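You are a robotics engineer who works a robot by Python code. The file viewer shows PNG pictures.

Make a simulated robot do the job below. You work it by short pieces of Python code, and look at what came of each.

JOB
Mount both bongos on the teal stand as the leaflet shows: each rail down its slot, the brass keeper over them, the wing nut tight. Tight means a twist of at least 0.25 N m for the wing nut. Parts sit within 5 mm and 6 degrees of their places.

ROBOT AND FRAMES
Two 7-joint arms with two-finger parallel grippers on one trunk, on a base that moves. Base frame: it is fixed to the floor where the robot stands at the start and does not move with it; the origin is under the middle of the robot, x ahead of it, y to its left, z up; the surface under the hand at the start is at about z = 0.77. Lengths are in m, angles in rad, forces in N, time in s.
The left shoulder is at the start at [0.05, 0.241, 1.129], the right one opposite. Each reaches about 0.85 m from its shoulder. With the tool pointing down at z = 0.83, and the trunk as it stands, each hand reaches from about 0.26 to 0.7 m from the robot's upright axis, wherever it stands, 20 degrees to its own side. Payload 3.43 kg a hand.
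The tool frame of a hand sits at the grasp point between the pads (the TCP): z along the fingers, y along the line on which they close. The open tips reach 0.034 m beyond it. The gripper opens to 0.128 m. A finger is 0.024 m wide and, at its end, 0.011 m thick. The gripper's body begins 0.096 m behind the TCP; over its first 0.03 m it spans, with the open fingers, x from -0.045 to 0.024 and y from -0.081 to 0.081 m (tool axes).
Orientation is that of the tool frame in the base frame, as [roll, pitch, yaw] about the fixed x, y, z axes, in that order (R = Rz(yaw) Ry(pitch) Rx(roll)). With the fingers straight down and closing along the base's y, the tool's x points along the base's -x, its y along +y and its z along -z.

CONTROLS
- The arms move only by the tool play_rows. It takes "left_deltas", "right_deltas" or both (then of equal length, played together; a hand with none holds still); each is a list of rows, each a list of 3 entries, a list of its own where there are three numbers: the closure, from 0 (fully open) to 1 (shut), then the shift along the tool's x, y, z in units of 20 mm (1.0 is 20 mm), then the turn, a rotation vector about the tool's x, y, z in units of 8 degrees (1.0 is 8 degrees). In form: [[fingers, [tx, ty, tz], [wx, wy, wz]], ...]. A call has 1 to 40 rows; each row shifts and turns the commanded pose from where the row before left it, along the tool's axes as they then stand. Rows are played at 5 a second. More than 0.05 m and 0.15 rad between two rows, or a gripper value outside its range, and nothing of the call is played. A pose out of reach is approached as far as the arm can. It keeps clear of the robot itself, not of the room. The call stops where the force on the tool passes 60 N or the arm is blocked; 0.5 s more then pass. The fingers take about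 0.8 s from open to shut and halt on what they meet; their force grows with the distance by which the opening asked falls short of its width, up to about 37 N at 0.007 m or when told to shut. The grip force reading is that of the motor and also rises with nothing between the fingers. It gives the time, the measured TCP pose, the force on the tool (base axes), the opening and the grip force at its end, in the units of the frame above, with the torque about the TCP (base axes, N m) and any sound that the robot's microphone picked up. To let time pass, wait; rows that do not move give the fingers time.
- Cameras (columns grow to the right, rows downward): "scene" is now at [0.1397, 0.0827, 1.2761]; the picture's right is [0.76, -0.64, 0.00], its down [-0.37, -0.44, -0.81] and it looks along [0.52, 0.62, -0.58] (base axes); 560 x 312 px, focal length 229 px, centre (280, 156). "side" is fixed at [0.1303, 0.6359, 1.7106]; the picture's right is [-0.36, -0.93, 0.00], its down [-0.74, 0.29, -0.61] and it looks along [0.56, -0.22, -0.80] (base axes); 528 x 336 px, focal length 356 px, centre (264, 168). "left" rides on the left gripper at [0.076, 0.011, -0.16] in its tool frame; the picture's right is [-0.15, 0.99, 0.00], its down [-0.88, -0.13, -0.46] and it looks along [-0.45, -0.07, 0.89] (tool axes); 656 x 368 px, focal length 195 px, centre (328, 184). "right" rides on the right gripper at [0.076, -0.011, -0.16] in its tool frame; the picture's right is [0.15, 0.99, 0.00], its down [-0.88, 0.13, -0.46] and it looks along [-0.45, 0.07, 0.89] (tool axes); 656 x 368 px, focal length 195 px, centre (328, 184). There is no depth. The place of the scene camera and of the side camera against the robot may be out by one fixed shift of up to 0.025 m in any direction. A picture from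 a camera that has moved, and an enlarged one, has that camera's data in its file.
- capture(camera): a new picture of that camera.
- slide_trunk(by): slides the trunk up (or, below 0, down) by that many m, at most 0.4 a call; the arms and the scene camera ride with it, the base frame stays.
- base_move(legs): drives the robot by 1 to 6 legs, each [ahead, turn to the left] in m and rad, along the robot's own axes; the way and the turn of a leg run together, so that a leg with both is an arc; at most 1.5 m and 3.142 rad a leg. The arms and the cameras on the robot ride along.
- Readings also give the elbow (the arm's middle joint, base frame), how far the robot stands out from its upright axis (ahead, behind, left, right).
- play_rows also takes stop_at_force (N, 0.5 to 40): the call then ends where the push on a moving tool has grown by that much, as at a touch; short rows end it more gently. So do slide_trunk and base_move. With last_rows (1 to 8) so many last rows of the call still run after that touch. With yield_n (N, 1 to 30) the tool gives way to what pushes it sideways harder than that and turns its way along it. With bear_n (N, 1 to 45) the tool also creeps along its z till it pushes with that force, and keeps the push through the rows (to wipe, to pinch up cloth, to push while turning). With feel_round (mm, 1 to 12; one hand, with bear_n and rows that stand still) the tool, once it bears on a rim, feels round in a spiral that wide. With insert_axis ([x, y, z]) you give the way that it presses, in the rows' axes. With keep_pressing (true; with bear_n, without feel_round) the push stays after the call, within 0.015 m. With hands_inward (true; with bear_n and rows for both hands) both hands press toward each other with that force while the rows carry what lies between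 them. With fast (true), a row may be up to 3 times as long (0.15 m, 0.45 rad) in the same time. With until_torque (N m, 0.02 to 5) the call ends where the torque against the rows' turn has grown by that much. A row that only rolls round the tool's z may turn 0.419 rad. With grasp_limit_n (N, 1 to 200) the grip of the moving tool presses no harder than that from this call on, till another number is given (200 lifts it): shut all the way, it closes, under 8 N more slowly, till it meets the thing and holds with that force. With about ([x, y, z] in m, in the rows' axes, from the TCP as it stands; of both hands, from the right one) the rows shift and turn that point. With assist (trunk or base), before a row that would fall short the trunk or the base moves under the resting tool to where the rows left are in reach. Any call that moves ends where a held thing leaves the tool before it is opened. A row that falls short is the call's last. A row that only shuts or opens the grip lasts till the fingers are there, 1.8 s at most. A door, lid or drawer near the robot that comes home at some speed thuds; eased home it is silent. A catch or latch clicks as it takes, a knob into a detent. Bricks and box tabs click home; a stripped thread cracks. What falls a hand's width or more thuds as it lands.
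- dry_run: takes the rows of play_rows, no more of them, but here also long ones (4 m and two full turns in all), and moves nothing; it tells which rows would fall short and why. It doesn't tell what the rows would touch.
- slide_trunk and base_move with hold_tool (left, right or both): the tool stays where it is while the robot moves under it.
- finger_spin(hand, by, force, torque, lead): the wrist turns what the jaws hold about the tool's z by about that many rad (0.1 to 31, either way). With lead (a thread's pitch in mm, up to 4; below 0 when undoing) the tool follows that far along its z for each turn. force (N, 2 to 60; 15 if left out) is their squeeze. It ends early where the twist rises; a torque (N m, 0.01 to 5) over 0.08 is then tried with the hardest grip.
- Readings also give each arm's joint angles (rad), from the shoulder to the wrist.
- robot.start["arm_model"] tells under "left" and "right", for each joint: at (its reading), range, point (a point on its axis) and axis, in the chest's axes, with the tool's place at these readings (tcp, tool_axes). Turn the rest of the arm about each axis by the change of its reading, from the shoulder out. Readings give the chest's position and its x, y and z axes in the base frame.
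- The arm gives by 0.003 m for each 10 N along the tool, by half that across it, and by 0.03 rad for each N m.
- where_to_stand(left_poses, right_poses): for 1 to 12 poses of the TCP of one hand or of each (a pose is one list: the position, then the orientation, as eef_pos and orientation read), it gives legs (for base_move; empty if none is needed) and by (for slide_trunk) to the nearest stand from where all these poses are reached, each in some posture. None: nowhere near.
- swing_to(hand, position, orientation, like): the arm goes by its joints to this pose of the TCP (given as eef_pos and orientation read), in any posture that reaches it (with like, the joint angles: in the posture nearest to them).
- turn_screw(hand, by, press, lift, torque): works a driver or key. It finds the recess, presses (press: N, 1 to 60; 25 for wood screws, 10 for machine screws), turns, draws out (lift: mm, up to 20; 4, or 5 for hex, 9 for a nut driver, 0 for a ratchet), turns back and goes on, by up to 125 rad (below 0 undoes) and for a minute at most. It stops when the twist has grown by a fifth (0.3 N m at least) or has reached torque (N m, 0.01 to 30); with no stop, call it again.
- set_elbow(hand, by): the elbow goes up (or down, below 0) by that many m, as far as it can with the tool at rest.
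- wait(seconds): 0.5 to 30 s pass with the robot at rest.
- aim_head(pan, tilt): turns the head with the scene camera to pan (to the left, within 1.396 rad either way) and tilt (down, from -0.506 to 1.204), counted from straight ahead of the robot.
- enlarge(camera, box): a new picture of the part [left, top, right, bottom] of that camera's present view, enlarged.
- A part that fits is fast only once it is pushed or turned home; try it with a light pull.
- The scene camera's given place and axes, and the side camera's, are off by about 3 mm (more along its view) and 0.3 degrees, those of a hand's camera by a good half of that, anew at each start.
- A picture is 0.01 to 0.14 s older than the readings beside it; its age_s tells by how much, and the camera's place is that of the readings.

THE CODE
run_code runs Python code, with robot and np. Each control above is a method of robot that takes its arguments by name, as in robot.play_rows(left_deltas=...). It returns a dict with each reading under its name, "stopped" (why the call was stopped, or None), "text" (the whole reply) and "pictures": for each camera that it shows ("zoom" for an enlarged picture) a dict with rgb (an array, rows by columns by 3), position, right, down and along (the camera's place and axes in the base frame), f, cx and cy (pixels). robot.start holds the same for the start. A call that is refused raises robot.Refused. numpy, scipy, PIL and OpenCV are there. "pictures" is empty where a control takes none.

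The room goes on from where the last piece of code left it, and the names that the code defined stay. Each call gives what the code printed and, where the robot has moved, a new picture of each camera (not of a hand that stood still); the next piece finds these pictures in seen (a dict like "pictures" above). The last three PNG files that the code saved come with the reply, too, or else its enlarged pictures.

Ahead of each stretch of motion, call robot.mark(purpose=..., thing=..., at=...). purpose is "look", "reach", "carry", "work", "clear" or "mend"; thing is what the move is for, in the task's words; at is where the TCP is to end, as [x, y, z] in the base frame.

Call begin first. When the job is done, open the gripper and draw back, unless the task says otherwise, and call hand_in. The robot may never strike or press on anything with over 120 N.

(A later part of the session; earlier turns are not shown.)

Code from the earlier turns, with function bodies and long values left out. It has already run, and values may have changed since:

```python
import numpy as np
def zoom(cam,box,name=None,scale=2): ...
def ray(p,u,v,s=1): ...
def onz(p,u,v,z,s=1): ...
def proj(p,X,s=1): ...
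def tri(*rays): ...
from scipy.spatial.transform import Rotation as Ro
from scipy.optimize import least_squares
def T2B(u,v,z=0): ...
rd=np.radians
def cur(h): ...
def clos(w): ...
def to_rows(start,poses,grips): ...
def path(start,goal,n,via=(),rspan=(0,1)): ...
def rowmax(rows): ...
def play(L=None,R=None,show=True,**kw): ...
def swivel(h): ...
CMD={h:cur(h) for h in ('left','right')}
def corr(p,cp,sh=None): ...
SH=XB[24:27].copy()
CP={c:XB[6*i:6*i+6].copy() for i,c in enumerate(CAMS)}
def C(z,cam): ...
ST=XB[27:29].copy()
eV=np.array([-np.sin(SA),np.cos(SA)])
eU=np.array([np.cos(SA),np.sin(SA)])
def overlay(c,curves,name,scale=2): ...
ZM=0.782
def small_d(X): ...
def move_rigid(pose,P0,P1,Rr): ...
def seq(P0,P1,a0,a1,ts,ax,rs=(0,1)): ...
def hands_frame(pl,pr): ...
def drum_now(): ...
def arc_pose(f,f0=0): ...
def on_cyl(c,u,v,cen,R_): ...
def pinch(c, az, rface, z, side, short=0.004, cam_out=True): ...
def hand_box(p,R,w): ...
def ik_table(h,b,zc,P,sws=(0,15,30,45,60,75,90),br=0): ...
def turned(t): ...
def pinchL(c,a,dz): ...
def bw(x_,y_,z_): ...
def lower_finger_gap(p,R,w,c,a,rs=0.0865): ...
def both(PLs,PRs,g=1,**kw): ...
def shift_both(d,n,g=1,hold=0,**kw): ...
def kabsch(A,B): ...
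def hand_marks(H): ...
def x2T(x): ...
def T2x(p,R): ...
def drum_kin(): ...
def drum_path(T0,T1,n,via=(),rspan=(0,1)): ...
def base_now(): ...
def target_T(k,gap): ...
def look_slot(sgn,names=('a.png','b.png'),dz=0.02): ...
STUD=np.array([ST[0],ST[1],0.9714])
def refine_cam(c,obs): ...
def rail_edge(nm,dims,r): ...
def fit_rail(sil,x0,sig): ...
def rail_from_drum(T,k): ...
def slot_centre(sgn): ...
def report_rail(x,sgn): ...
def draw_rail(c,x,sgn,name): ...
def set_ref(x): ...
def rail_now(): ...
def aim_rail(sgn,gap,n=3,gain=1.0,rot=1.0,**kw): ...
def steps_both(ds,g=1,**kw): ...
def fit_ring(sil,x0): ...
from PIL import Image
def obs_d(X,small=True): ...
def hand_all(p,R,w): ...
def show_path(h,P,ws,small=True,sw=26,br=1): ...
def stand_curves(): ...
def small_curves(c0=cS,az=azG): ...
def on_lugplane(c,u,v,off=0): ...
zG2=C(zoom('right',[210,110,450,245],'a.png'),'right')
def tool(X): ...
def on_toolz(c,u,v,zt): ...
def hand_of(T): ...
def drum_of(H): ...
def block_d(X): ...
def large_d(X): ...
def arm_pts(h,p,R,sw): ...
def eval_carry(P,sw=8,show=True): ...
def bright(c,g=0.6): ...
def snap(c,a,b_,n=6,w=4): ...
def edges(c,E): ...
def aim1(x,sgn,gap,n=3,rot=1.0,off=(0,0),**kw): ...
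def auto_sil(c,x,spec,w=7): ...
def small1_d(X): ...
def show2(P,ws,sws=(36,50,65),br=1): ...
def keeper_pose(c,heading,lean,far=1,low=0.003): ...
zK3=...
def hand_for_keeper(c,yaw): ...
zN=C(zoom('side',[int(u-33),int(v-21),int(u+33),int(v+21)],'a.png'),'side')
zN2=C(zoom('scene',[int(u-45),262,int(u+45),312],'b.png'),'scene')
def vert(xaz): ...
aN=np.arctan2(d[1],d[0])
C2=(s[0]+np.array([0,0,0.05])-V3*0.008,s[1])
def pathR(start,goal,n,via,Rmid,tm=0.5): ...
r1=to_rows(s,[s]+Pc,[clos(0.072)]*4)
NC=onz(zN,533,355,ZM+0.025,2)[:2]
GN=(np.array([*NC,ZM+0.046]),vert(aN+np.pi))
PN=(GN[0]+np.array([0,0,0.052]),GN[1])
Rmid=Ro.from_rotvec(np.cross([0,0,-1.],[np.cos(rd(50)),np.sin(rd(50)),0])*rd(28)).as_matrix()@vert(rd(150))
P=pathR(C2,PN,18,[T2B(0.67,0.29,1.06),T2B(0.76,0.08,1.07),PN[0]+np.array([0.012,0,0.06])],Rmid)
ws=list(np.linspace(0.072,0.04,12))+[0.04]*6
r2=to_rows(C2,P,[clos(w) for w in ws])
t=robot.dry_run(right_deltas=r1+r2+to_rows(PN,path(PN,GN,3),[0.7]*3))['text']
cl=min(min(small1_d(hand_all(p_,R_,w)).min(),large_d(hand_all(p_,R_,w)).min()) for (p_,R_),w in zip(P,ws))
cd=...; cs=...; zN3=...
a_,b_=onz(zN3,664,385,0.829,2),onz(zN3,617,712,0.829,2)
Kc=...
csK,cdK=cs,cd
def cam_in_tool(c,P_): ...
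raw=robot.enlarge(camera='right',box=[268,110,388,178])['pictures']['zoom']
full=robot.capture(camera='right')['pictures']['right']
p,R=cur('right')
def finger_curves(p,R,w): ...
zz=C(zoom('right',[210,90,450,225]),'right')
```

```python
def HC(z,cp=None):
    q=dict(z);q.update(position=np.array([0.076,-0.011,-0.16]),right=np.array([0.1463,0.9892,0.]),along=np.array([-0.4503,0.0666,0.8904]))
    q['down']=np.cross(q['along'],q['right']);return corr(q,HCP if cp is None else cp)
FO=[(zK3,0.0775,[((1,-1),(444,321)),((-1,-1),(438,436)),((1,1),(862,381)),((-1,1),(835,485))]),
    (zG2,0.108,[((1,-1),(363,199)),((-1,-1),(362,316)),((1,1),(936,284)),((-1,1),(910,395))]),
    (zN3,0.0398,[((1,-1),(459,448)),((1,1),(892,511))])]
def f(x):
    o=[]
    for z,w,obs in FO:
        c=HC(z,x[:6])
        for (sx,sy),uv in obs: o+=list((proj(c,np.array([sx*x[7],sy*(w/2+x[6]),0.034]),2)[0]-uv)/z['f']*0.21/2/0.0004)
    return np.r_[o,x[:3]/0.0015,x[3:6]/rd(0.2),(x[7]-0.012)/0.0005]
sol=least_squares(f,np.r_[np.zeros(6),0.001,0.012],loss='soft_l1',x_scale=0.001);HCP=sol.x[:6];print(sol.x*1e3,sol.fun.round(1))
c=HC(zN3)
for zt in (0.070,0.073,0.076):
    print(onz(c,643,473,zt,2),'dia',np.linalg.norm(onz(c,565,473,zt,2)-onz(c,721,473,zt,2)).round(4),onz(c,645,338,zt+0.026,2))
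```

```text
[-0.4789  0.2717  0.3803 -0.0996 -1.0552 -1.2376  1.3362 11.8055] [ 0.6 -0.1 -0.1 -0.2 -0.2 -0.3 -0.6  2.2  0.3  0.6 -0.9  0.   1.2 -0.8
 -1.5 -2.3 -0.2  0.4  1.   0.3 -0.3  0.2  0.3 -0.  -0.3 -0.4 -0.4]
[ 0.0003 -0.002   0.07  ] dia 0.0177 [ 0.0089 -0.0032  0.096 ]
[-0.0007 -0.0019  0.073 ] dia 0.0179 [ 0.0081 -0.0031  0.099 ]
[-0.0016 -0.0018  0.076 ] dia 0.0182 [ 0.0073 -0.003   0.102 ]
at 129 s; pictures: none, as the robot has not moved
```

```python
s=CMD['right'];GNc=(s[0]+s[1]@np.array([-0.0006,-0.002,0.052]),s[1])
P=path(s,GNc,5,via=[s[0]+s[1]@np.array([-0.0006,-0.002,0.02])])
rows=to_rows(s,P+[GNc],[clos(w) for w in (0.04,0.038,0.035,0.032,0.03)]+[1])
print(robot.dry_run(right_deltas=rows)['text'])
robot.mark(purpose='reach',thing='wing nut',at=list(map(float,GNc[0])))
r=play(R=rows)
zN4=zoom('right',[268,130,388,198],'c.png')
```

```text
every row is in reach
time: 130.7
right_eef_pos: [0.5861, 0.2647, 0.8275]
right_orientation: [-3.137, -0.001, 3.05]
right_force: [0.8, -0.1, 0.7]
right_wrist_torque: [0.01, 0.0, 0.0]
right_gripper_width: 0.0168
right_grip_force: 36.9
right_joint angles: [0.511, 1.442, -1.047, 2.171, -1.983, 1.213, -1.178]
right_elbow: [0.652, -0.0041, 1.1761]
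right joints allow a turn about the tool's z of: [4.189, -1.745]
robot x, y, heading: [0.1251, 0.1638, 1.108]
chest position: [0.126, 0.1631, 1.221]
stops so far: 1
right meas-cmd [ 0.0012  0.0021 -0.0005] rot [-0.26  0.08  0.05]
at 131 s; pictures: scene, right, side, c.png
```

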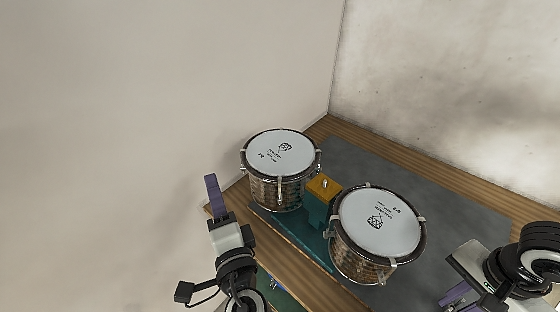

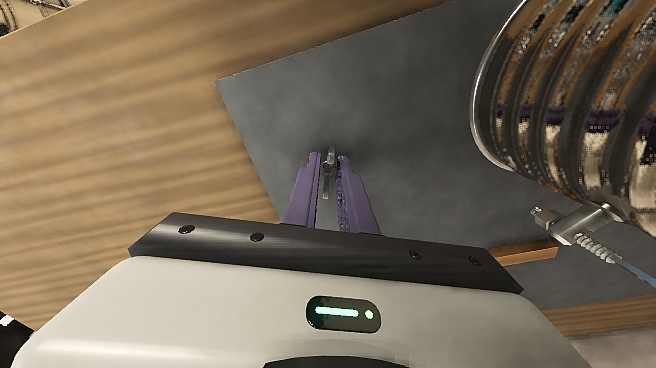

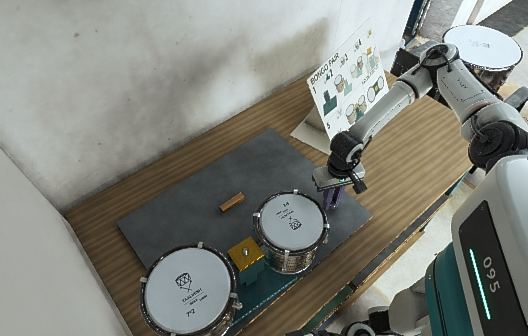

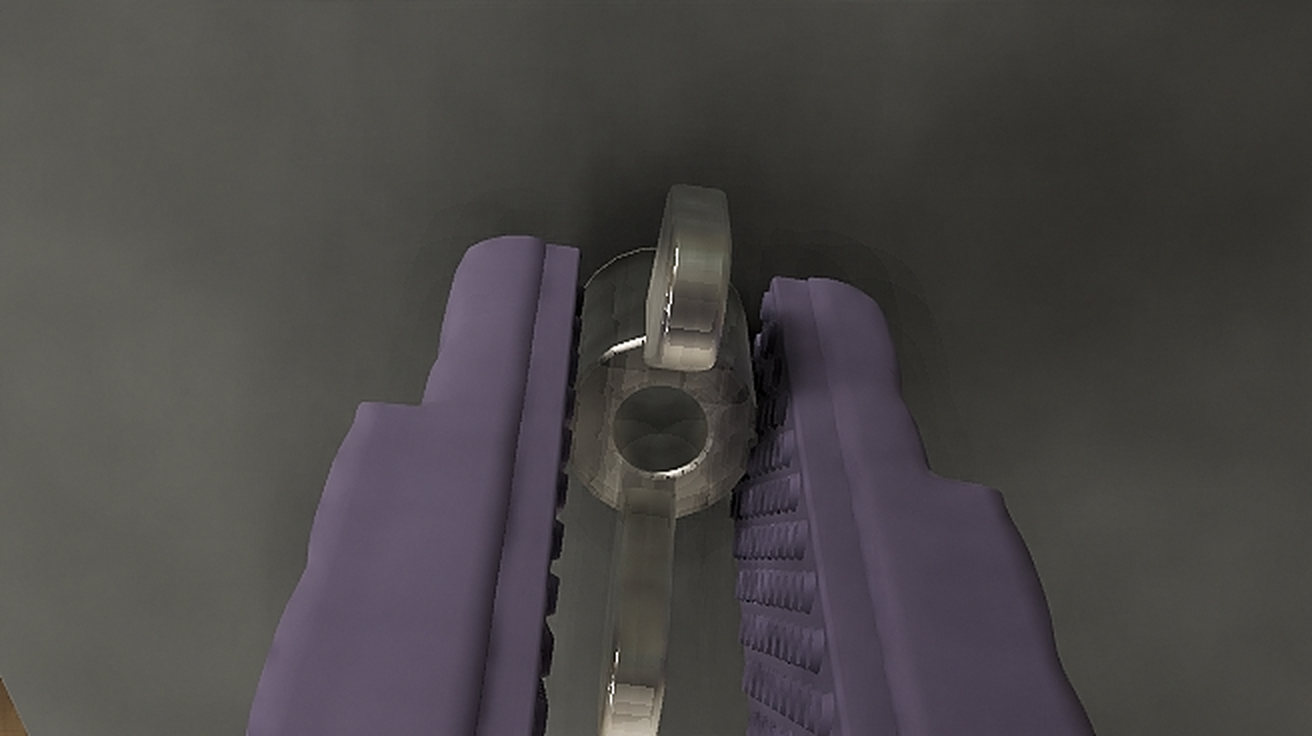

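```python
c=HC(zN4)
for zt in (0.018,0.020,0.022): print(onz(c,661,431,zt,2),'bore',np.linalg.norm(onz(c,613,431,zt,2)-onz(c,709,431,zt,2)).round(4),onz(c,668,247,zt+0.026,2))
NT=onz(c,661,431,0.020,2)*np.array([1,1,0])+np.array([0,0,0.046])
s=CMD['right'];b,zc=base_now()
XA=rd(228);RN=vert(XA);HN=(STUD+np.array([0,0,0.007])-RN@NT,RN)
Rmid=Ro.from_rotvec(np.cross([0,0,-1.],[np.cos(rd(50)),np.sin(rd(50)),0])*rd(10)).as_matrix()@vert(rd(200))
P=pathR(s,HN,20,[s[0]+np.array([0,0,0.10]),T2B(0.74,0.03,1.12),T2B(0.68,0.26,1.10),HN[0]+np.array([0,0,0.05])],Rmid)
for p_,R_ in P:
    X=p_+np.array([(0,0,0.046),(0.025,0,0.01),(-0.025,0,0.01)])@R_.T;print('nut %.3f'%min(small1_d(X).min(),large_d(X).min(),block_d(X).min()),end=' ');show2([(p_,R_)],[0.017],sws=(75,85,95))
rows=to_rows(s,P,[1]*len(P));print(rowmax(rows),swivel('right'))
print(robot.dry_run(right_deltas=rows)['text'])
print(robot.dry_run(right_deltas=rows+[[1,[0,0,0.5],[0,0,0]]]+[[1,[0,0,0],[0,0,2.5]]]*15)['text'])
```

```text
[ 0.0012 -0.0001  0.018 ] bore 0.0088 [ 0.0102 -0.0007  0.044 ]
[ 0.0003 -0.      0.02  ] bore 0.0089 [ 0.0095 -0.0006  0.046 ]
[-0.0005  0.0001  0.022 ] bore 0.009 [ 0.0089 -0.0005  0.048 ]
nut 0.112 [0.638 0.069 0.839] {'mat': 0.023, 'S': 0.034} (np.float64(0.31), array([0.3, 0.3, 0.3]), array([-0.18,  1.27, -0.22,  2.21, -2.06,  1.44, -1.29]))
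nut 0.113 [0.64  0.068 0.855] {'S': 0.034, 'mat': 0.039} (np.float64(0.302), array([0.27, 0.27, 0.27]), array([-0.21,  1.29, -0.14,  2.24, -2.03,  1.46, -1.31]))
nut 0.115 [0.644 0.068 0.877] {'S': 0.035, 'mat': 0.06} (np.float64(0.294), array([0.25, 0.25, 0.25]), array([-0.26,  1.32, -0.04,  2.27, -1.97,  1.49, -1.34]))
nut 0.116 [0.65  0.068 0.904] {'S': 0.047, 'mat': 0.087} (np.float64(0.289), array([0.22, 0.22, 0.22]), array([-0.3 ,  1.36,  0.08,  2.29, -1.9 ,  1.52, -1.38]))
nut 0.108 [0.658 0.071 0.934] {'S': 0.07, 'mat': 0.117} (np.float64(0.287), array([ 0.22,  0.22, -0.37]), array([-0.3 ,  1.41,  0.18,  2.29, -1.82,  1.56, -1.42]))
nut 0.100 [0.666 0.079 0.966] {'S': 0.082, 'mat': 0.149} (np.float64(0.291), array([ 0.23,  0.23, -0.36]), array([-0.14,  1.46,  0.12,  2.28, -1.72,  1.59, -1.47]))
nut 0.091 [0.674 0.092 0.998] {'S': 0.07, 'mat': 0.18} (np.float64(0.3), array([ 0.22,  0.27, -0.22]), array([ 0.61,  1.5 , -0.54,  2.25, -1.63,  1.63, -1.5 ]))
nut 0.078 [0.679 0.114 1.026] {'S': 0.054, 'mat': 0.208} (np.float64(0.314), array([0.19, 0.32, 0.16]), array([ 1.45,  1.45, -1.3 ,  2.2 , -1.56,  1.66, -1.53]))
nut 0.059 [0.681 0.142 1.048] {'S': 0.049, 'blk': 0.204} (np.float64(0.33), array([0.16, 0.32, 0.38]), array([ 1.67,  1.34, -1.46,  2.13, -1.52,  1.69, -1.54]))
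nut 0.051 [0.679 0.178 1.065] {'S': 0.06, 'blk': 0.178} (np.float64(0.348), array([0.14, 0.29, 0.44]), array([ 1.71,  1.21, -1.46,  2.06, -1.49,  1.72, -1.55]))
nut 0.058 [0.673 0.217 1.074] {'S': 0.068, 'blk': 0.15} (np.float64(0.369), array([0.13, 0.28, 0.42]), array([ 1.71,  1.07, -1.45,  1.98, -1.49,  1.73, -1.55]))
nut 0.061 [0.664 0.258 1.077] {'S': 0.071, 'blk': 0.123} (np.float64(0.39), array([0.12, 0.27, 0.41]), array([ 1.69,  0.94, -1.43,  1.89, -1.5 ,  1.74, -1.56]))
nut 0.059 [0.653 0.296 1.075] {'S': 0.07, 'blk': 0.102} (np.float64(0.411), array([0.13, 0.27, 0.4 ]), array([ 1.68,  0.81, -1.42,  1.8 , -1.51,  1.74, -1.59]))
nut 0.054 [0.642 0.329 1.07 ] {'S': 0.064, 'blk': 0.076} (np.float64(0.431), array([0.14, 0.27, 0.4 ]), array([ 1.66,  0.7 , -1.42,  1.71, -1.53,  1.74, -1.63]))
nut 0.047 [0.633 0.355 1.062] {'S': 0.057, 'blk': 0.059} (np.float64(0.447), array([0.15, 0.28, 0.41]), array([ 1.64,  0.61, -1.43,  1.63, -1.55,  1.73, -1.67]))
nut 0.041 [0.626 0.374 1.053] {'blk': 0.048, 'S': 0.048} (np.float64(0.46), array([0.16, 0.29, 0.41]), array([ 1.63,  0.54, -1.43,  1.57, -1.56,  1.72, -1.72]))
nut 0.028 [0.621 0.386 1.045] {'blk': 0.04, 'S': 0.04} (np.float64(0.47), array([0.18, 0.3 , 0.42]), array([ 1.61,  0.5 , -1.44,  1.52, -1.57,  1.71, -1.77]))
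nut 0.019 [0.618 0.393 1.037] {'blk': 0.032, 'L': 0.034} (np.float64(0.475), array([0.19, 0.31, 0.43]), array([ 1.6 ,  0.47, -1.45,  1.49, -1.57,  1.7 , -1.81]))
nut 0.012 [0.617 0.396 1.03 ] {'blk': 0.026, 'L': 0.026} (np.float64(0.479), array([0.19, 0.31, 0.43]), array([ 1.58,  0.46, -1.45,  1.47, -1.58,  1.69, -1.84]))
nut 0.007 [0.616 0.396 1.024] {'blk': 0.022, 'L': 0.022} (np.float64(0.48), array([0.2 , 0.32, 0.44]), array([ 1.58,  0.46, -1.45,  1.47, -1.58,  1.69, -1.87]))
(np.float64(0.041476700783717874), np.float64(0.06385336628684339)) (np.float64(100.0), np.float64(0.32008652585727854))
every row is in reach
every row is in reach
at 131 s; pictures: scene, side
```

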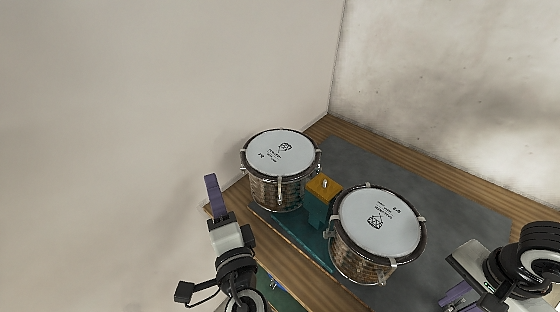

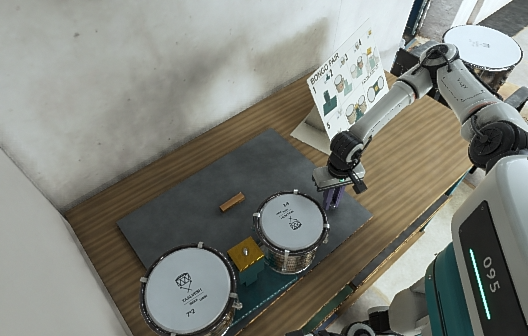

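```python
robot.mark(purpose='carry',thing='wing nut',at=list(map(float,HN[0]-np.array([0,0,0.009]))))
r=play(R=rows)
zN5=zoom('right',[268,120,388,188],'c.png')
cs,cd=look_slot(0,('a.png','b.png'),dz=0.035)
```

```text
time: 135.1
right_eef_pos: [0.4637, 0.568, 1.0241]
right_orientation: [-3.138, 0.002, -2.305]
right_force: [-0.5, 0.4, 0.4]
right_wrist_torque: [-0.01, 0.02, 0.0]
right_gripper_width: 0.0167
right_grip_force: 37.1
right_joint angles: [1.517, 0.443, -1.368, 1.457, -1.644, 1.745, -1.873]
right_elbow: [0.5955, 0.3035, 1.212]
right joints allow a turn about the tool's z of: [4.887, -1.047]
robot x, y, heading: [0.1251, 0.1638, 1.108]
chest position: [0.126, 0.1631, 1.2211]
stops so far: 1
right meas-cmd [ 0.      0.0008 -0.0003] rot [-0.05 -0.23 -0.07]
at 135 s; pictures: scene, right, side, c.png, a.png, b.png
```

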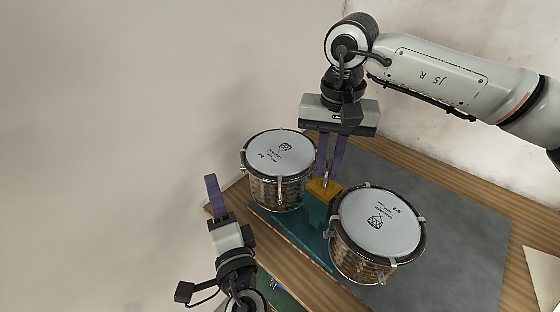

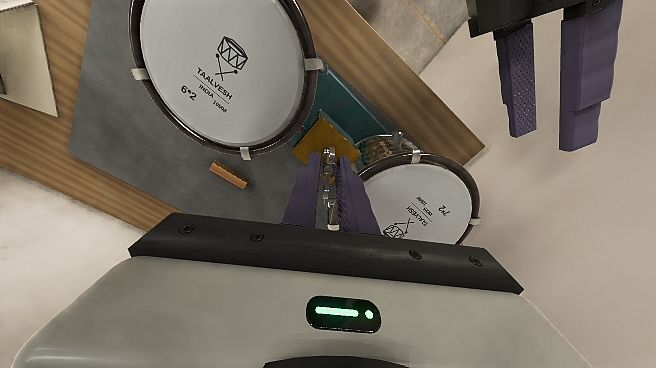

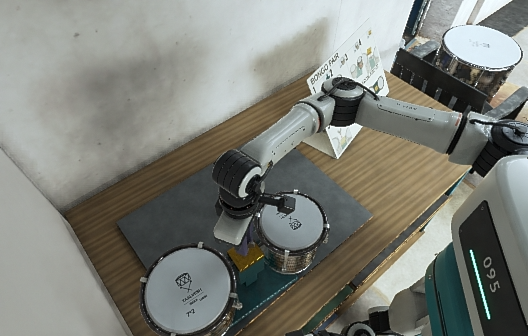

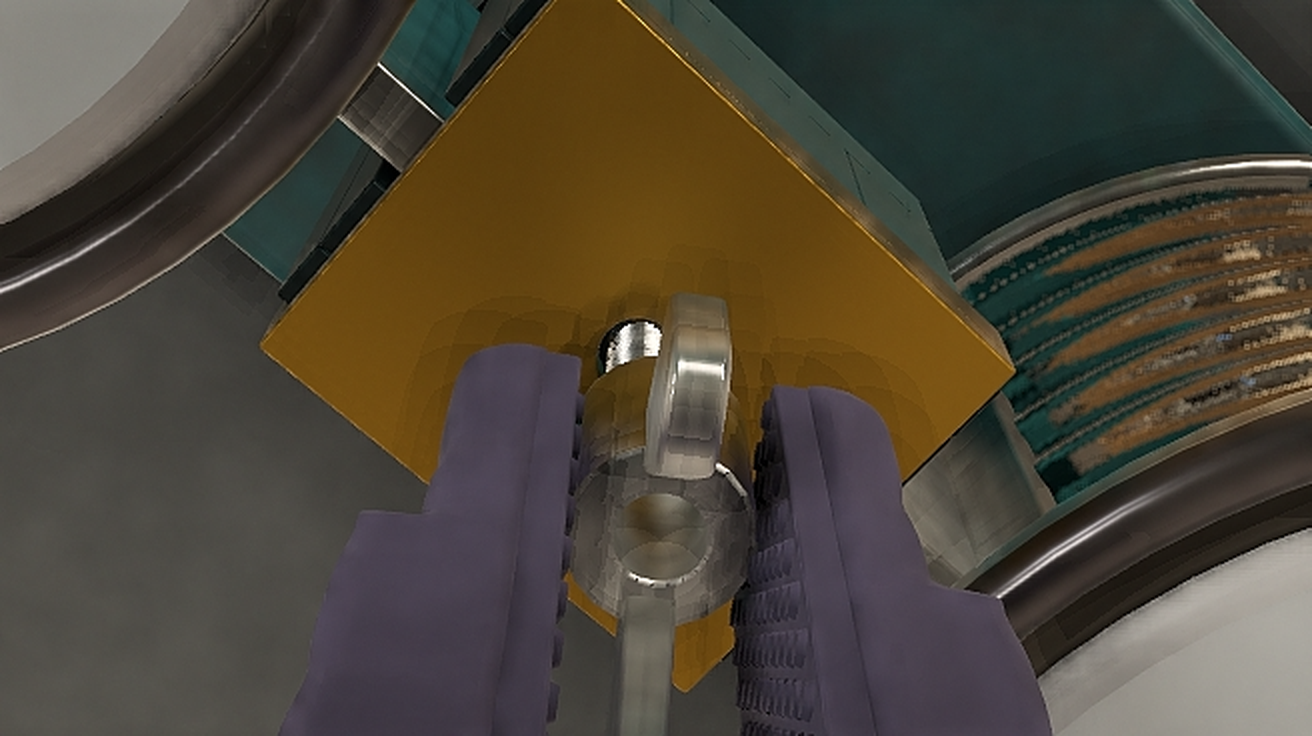

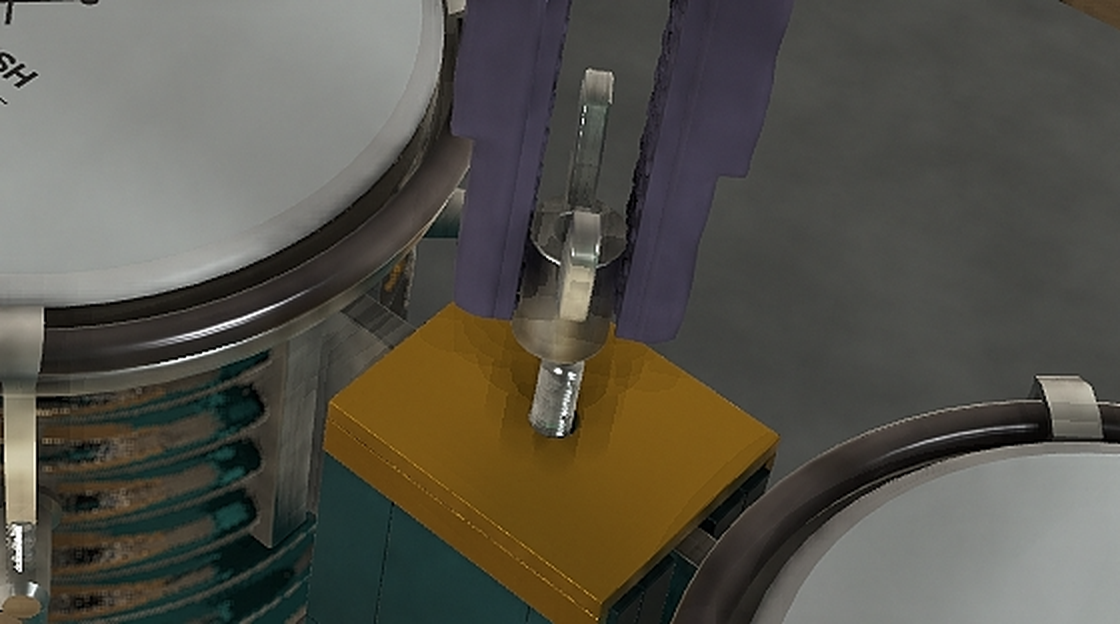

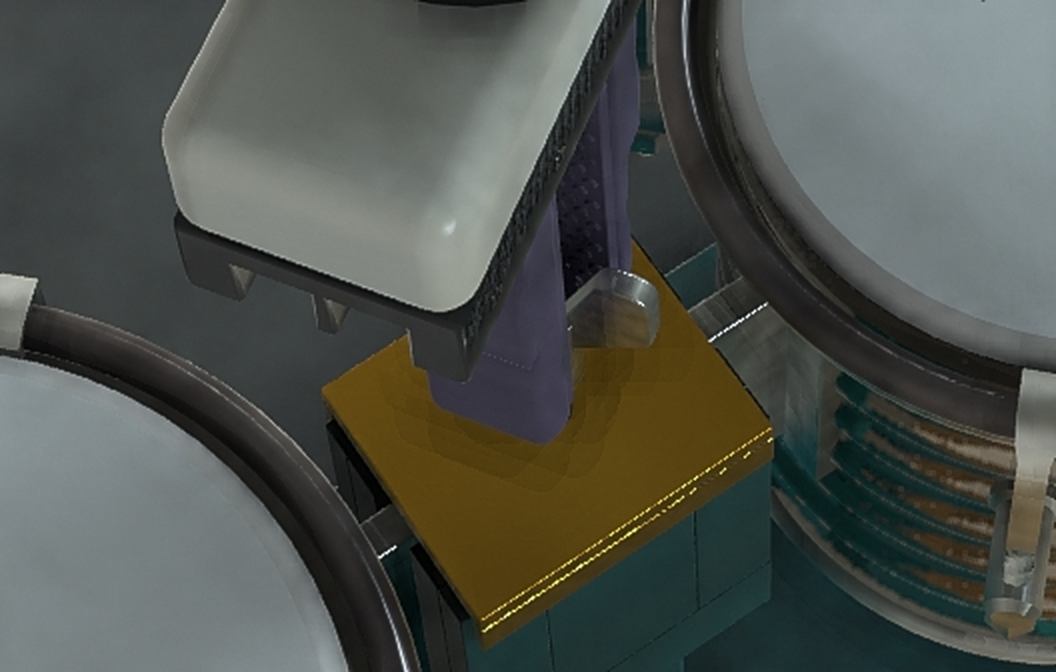

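```python
c=HC(zN5);p,R=cur('right')
for zt in (0.068,0.0705,0.073):
    A,B_,D=[onz(c,*uv,zt,2) for uv in ((261,346),(1015,371),(686,692))]
    print(zt,'centre',(A+B_)/2,'sides',np.linalg.norm(A-D).round(4),np.linalg.norm(B_-D).round(4),'diag',np.linalg.norm(A-B_).round(4),'hole far edge',onz(c,640,318,zt,2),'left edge',onz(c,598,355,zt,2))
print('keeper true', np.linalg.norm(Kc[0][0]-Kc[1][0]),np.linalg.norm(Kc[0][0]-Kc[2][0]),np.linalg.norm(Kc[1][0]-Kc[2][0]),np.mean([k[0] for k in Kc],0))
print('nut',onz(c,661,540,0.020,2))
# scene: align to the keeper's corners, then draw the stud's axis and the nut's circles
def align(c,X,uv):
    f=lambda x:np.r_[(proj(corr(c,x),X,2)-uv).ravel()/1.0,x/np.array([0.001]*3+[rd(0.15)]*3)]
    return corr(c,least_squares(f,np.zeros(6),x_scale=0.001).x)
KX=np.array([k[0] for k in Kc]);STUD2=tri(ray(csK,575,272,2),ray(cdK,531,320,2))[0]
cs2=align(cs,KX[1:],np.array([(330,402),(779,437),(601,604)],float));cd2=align(cd,KX[[0,1,3]],np.array([(322,389),(481,620),(772,428)],float))
t_=np.linspace(0,2*np.pi,60)
def circ(c_,r_,z_): return np.c_[c_[0]+r_*np.cos(t_),c_[1]+r_*np.sin(t_),0*t_+z_]
zb=p[2]-0.046
cv=[(circ(STUD2,0.009,zb),(255,0,0)),(circ(STUD2,0.009,zb+0.026),(255,0,0)),(circ(STUD2,0.004,0.9535),(0,255,0)),(circ(STUD2,0.004,0.970),(0,255,0))]
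im=overlay(cs2,cv,None,scale=4);Image.fromarray(im[300:950,800:1500]).save('a.png')
Rt=lambda X:(X-p)@R
fp=[(np.array([[*STUD2[:2],p[2]]])+np.array([(0.012,0.0194,0.0),(0.012,0.0194,0.034),(-0.012,0.0194,0.034),(-0.012,0.0194,0.0)])@R.T,(255,0,0))]
im=overlay(cd2,cv+fp,None,scale=4);Image.fromarray(im[450:1100,750:1450]).save('b.png')
```

```text
0.068 centre [ 0.0016 -0.0027  0.068 ] sides 0.0647 0.0548 diag 0.0847 hole far edge [ 0.0063 -0.0032  0.068 ] left edge [ 0.0014 -0.0073  0.068 ]
0.0705 centre [ 0.0008 -0.0026  0.0705] sides 0.0654 0.0554 diag 0.0857 hole far edge [ 0.0055 -0.0031  0.0705] left edge [ 0.0006 -0.0072  0.0705]
0.073 centre [ 0.     -0.0025  0.073 ] sides 0.0661 0.056 diag 0.0866 hole far edge [ 0.0048 -0.003   0.073 ] left edge [-0.0003 -0.0072  0.073 ]
keeper true 0.05499754594989174 0.06515162724781087 0.08496615708190632 [0.4638 0.5672 0.9535]
nut [0.0003 0.     0.02  ]
at 135 s; pictures: a.png, b.png
```

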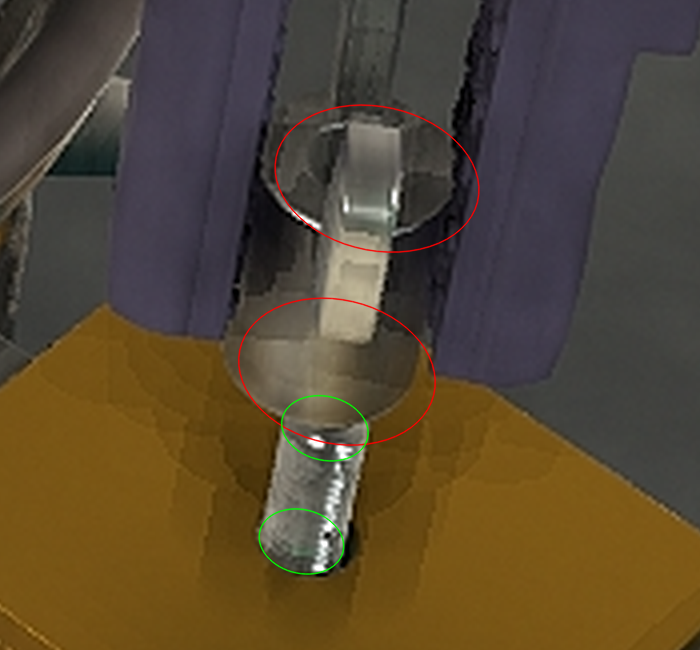

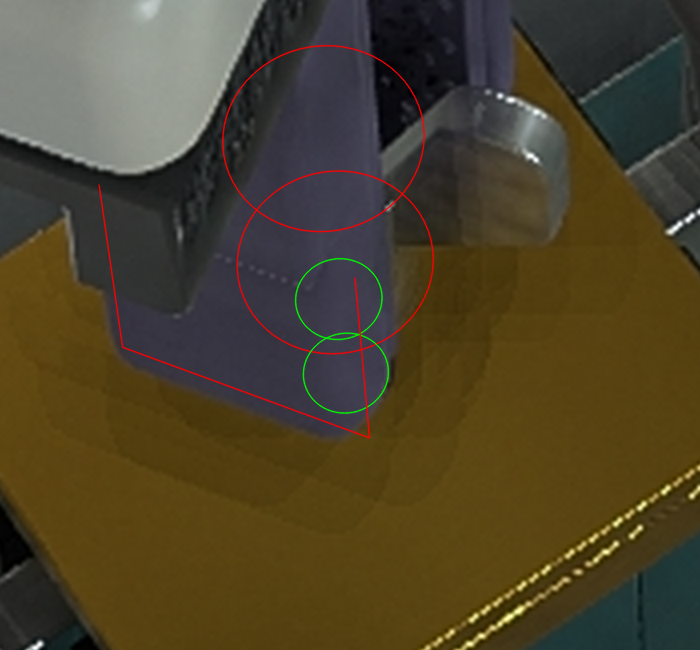

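```python
s=CMD['right'];dl=np.array([0.0010,-0.0017,0])
dz=[0.0015,0.003,0.0045,0.006,0.0075,0.009,0.0105,0.012,0.014,0.016,0.018,0.020]
P=[(s[0]+s[1]@(dl*min(1,(i+1)/2)+np.array([0,0,z_])),s[1]) for i,z_ in enumerate(dz)]
z_before=cur('right')[0][2]
robot.mark(purpose='carry',thing='wing nut',at=list(map(float,P[6][0])))
r=play(R=to_rows(s,P,[1]*len(P)),stop_at_force=3)
print('down',z_before-cur('right')[0][2]);cmd_before=P
zN6=zoom('right',[268,120,388,188],'c.png')
cs,cd=look_slot(0,('a.png','b.png'),dz=0.035)
```

```text
time: 137.8
right_eef_pos: [0.4652, 0.5672, 1.0052]
right_orientation: [-3.137, 0.003, -2.306]
right_force: [2.4, -1.0, 1.5]
right_wrist_torque: [-0.06, -0.08, 0.02]
right_gripper_width: 0.0167
right_grip_force: 37.3
right_joint angles: [1.487, 0.45, -1.386, 1.466, -1.667, 1.716, -1.871]
right_elbow: [0.5971, 0.3011, 1.2012]
right joints allow a turn about the tool's z of: [4.887, -1.047]
robot x, y, heading: [0.1251, 0.1638, 1.108]
chest position: [0.1262, 0.163, 1.2211]
stops so far: 1
right meas-cmd [0.0009 0.0019 0.0008] rot [-0.05 -0.31 -0.12]
down 0.018899999999999917
at 138 s; pictures: scene, right, side, c.png, a.png, b.png
```

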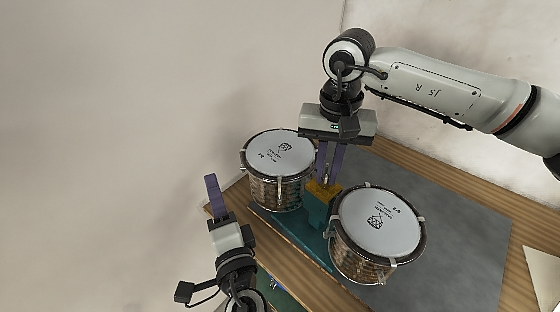

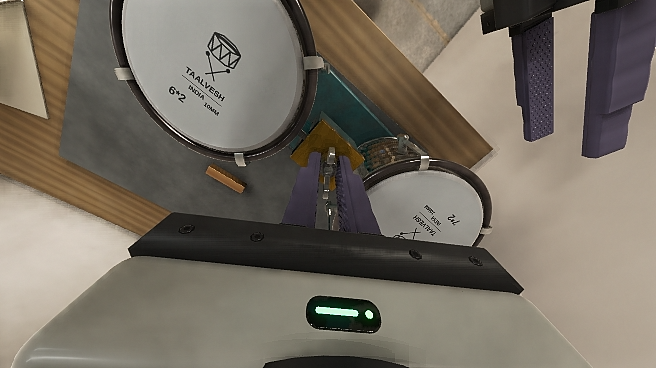

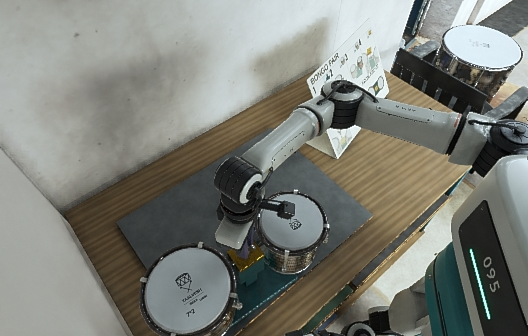

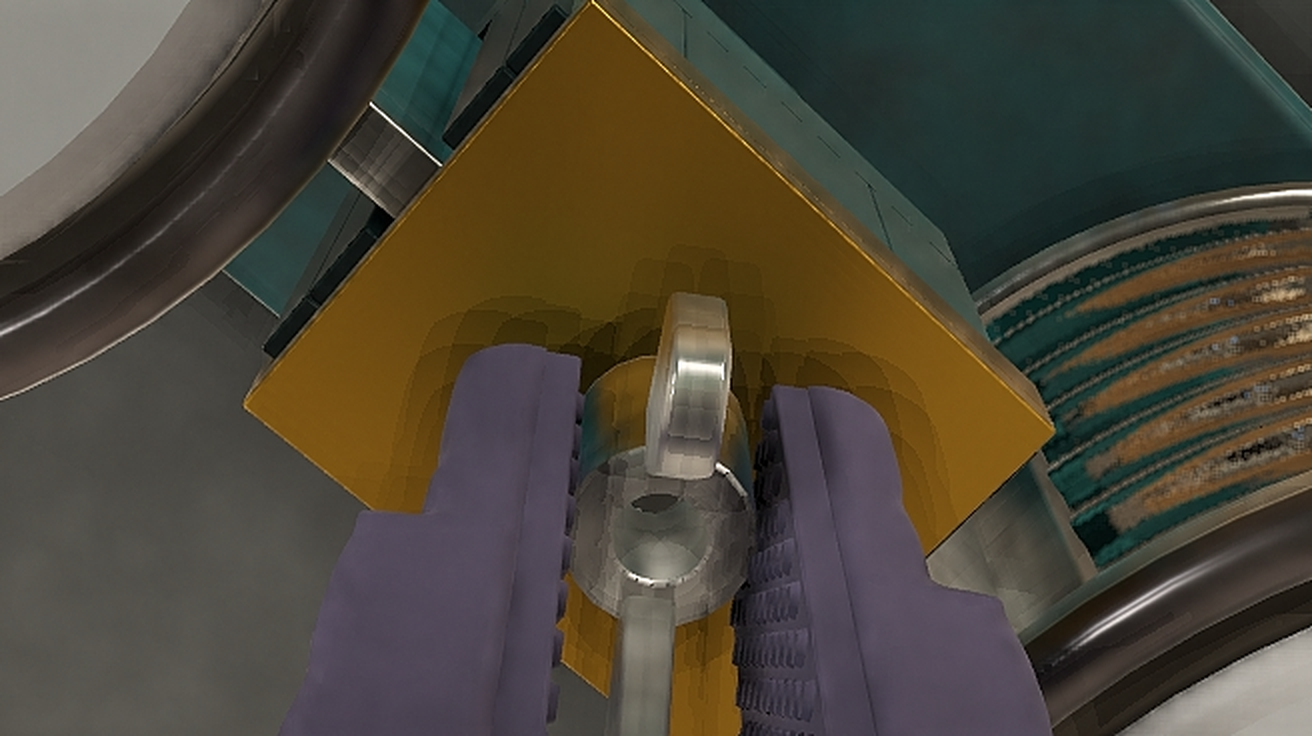

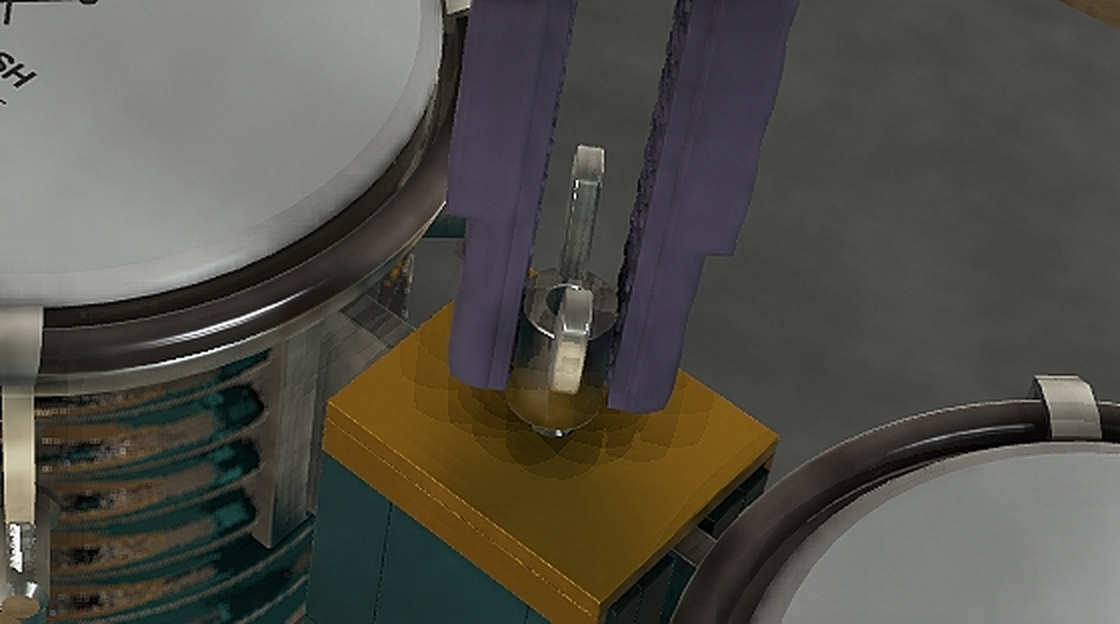

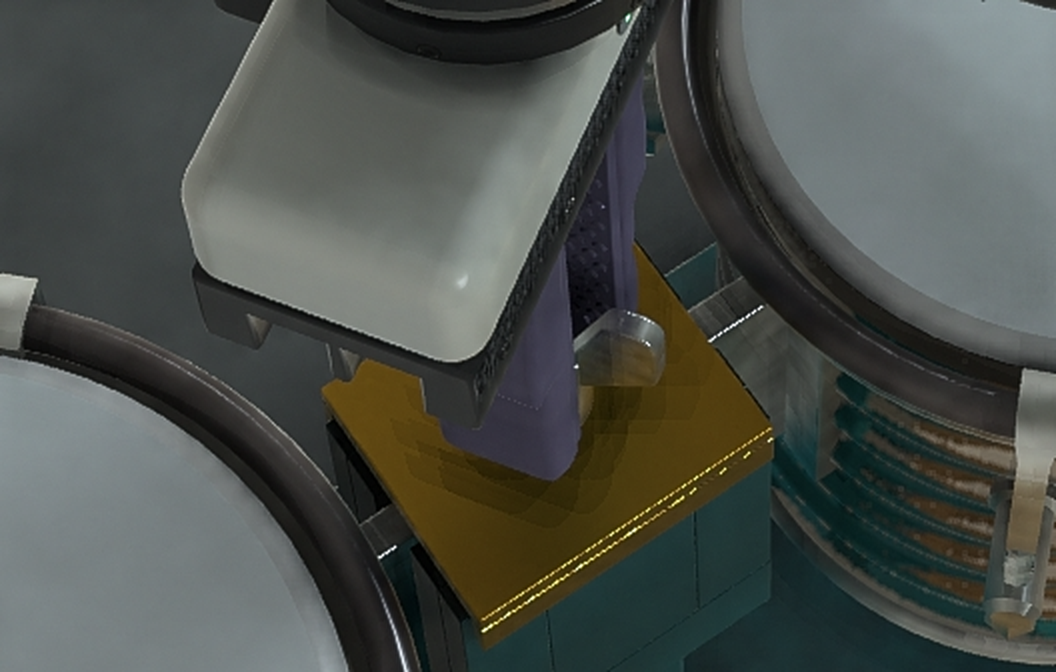

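```python
s=CMD['right'];dl=np.array([0.0003,-0.0001,0])
dz=[0.001,0.002,0.003,0.004,0.005,0.006,0.007,0.008]
P=[(s[0]+dl-np.array([0,0,z_]),s[1]) for z_ in dz]
z_before=cur('right')[0][2];CM0=s
r=play(R=to_rows(s,P,[1]*len(P)),stop_at_force=4)
print('down',z_before-cur('right')[0][2])
zN7=zoom('right',[268,120,388,188],'c.png')
cs,cd=look_slot(0,('a.png','b.png'),dz=0.035)
```

```text
time: 139.4
right_eef_pos: [0.4645, 0.5664, 1.0026]
right_orientation: [-3.138, 0.005, -2.306]
right_force: [0.7, -0.5, 0.7]
right_wrist_torque: [0.07, -0.03, -0.03]
right_gripper_width: 0.0168
right_grip_force: 37.0
right_joint angles: [1.482, 0.456, -1.386, 1.47, -1.67, 1.709, -1.873]
right_elbow: [0.598, 0.3008, 1.1997]
right joints allow a turn about the tool's z of: [4.887, -1.047]
robot x, y, heading: [0.1251, 0.1638, 1.108]
chest position: [0.126, 0.163, 1.2211]
stops so far: 1
stopped in row 6 (right hand): the force on the tool changed by as much as was asked; the commanded pose now lies on the row's line, as far along as the tool got
right meas-cmd [0. 0. 0.] rot [0. 0. 0.]
down 0.0026000000000001577
at 139 s; pictures: scene, side, c.png, a.png, b.png
```

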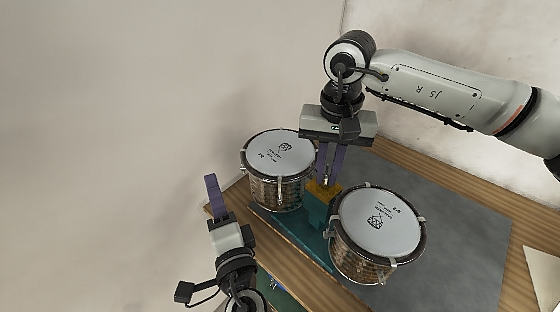

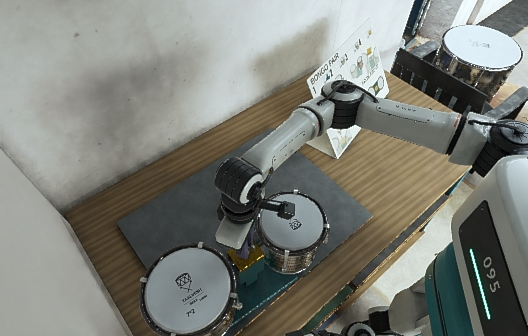

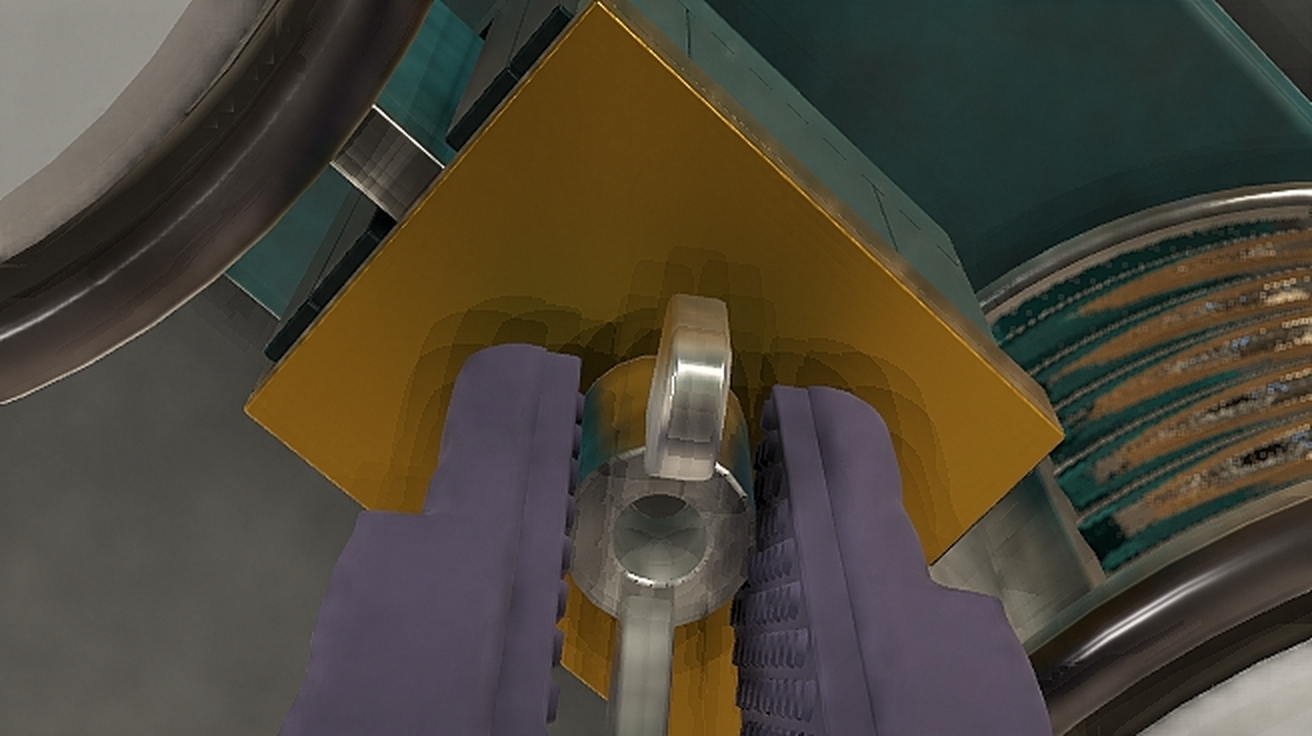

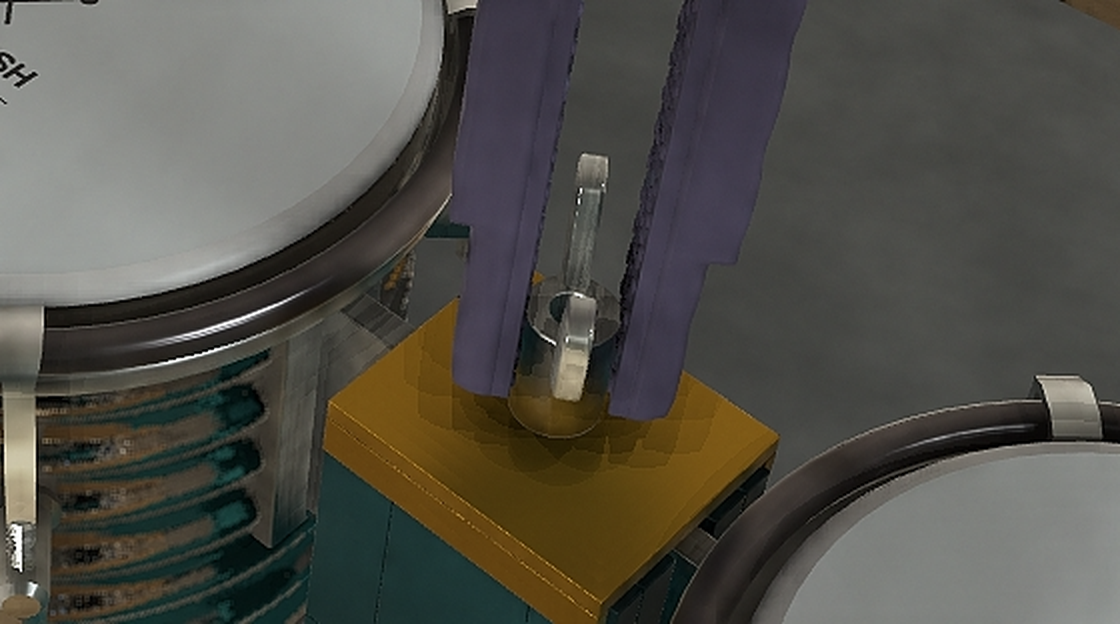

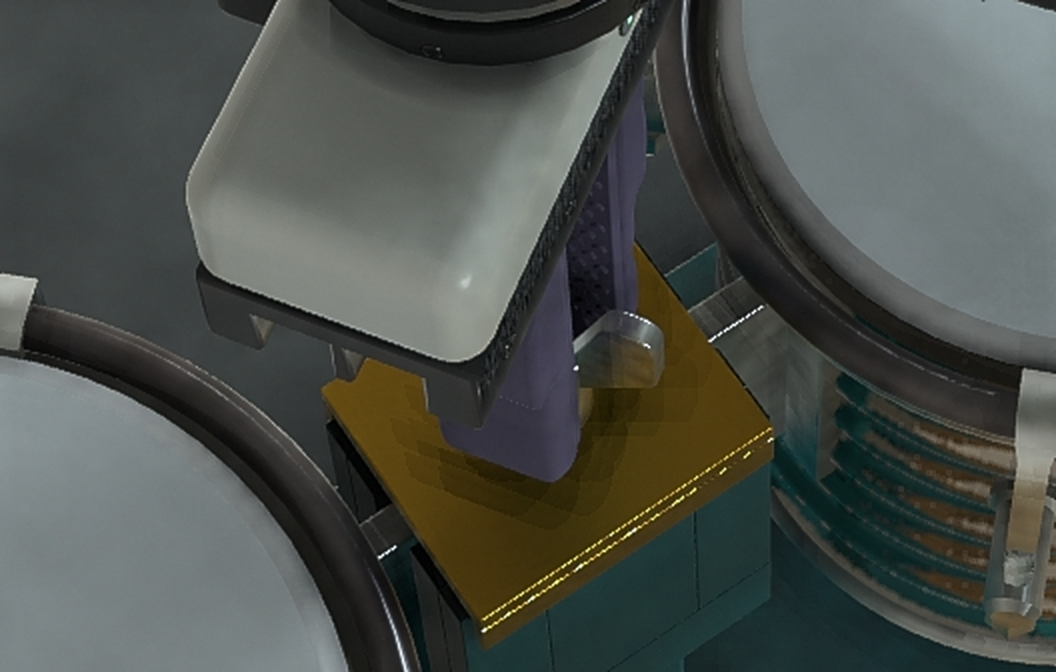

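```python
def roll(deg,n,g,dz=0): return [[float(g),[0,0,dz/0.02/n],[0,0,deg/8/n]] for _ in range(n)]
rows=roll(246,13,1);print(robot.dry_run(right_deltas=rows)['text'])
robot.mark(purpose='work',thing='wing nut',at=list(map(float,cur('right')[0])))
z_before=cur('right')[0][2]
try:
    r=play(R=rows,bear_n=4,until_torque=0.2)
except robot.Refused as e: print('refused',e)
print('down',z_before-cur('right')[0][2])
zN8=zoom('right',[268,120,388,188],'c.png')
cs,cd=look_slot(0,('a.png','b.png'),dz=0.035)
```

```text
every row is in reach
time: 142.5
right_eef_pos: [0.4645, 0.5669, 1.0016]
right_orientation: [-3.141, 0.002, -0.315]
right_force: [1.4, 1.0, 3.9]
right_wrist_torque: [-0.02, -0.01, 0.03]
right_gripper_width: 0.0167
right_grip_force: 37.2
right_joint angles: [1.368, 0.429, -1.22, 1.468, -1.785, 1.81, 2.4]
right_elbow: [0.5924, 0.3011, 1.1681]
right joints allow a turn about the tool's z of: [0.698, -5.411]
robot x, y, heading: [0.1251, 0.1638, 1.108]
chest position: [0.1259, 0.163, 1.2211]
stops so far: 1
right meas-cmd [ 0.      0.0005 -0.001 ] rot [-0.01  0.44  0.08]
down 0.0009999999999998899
at 142 s; pictures: scene, right, side, c.png, a.png, b.png
```

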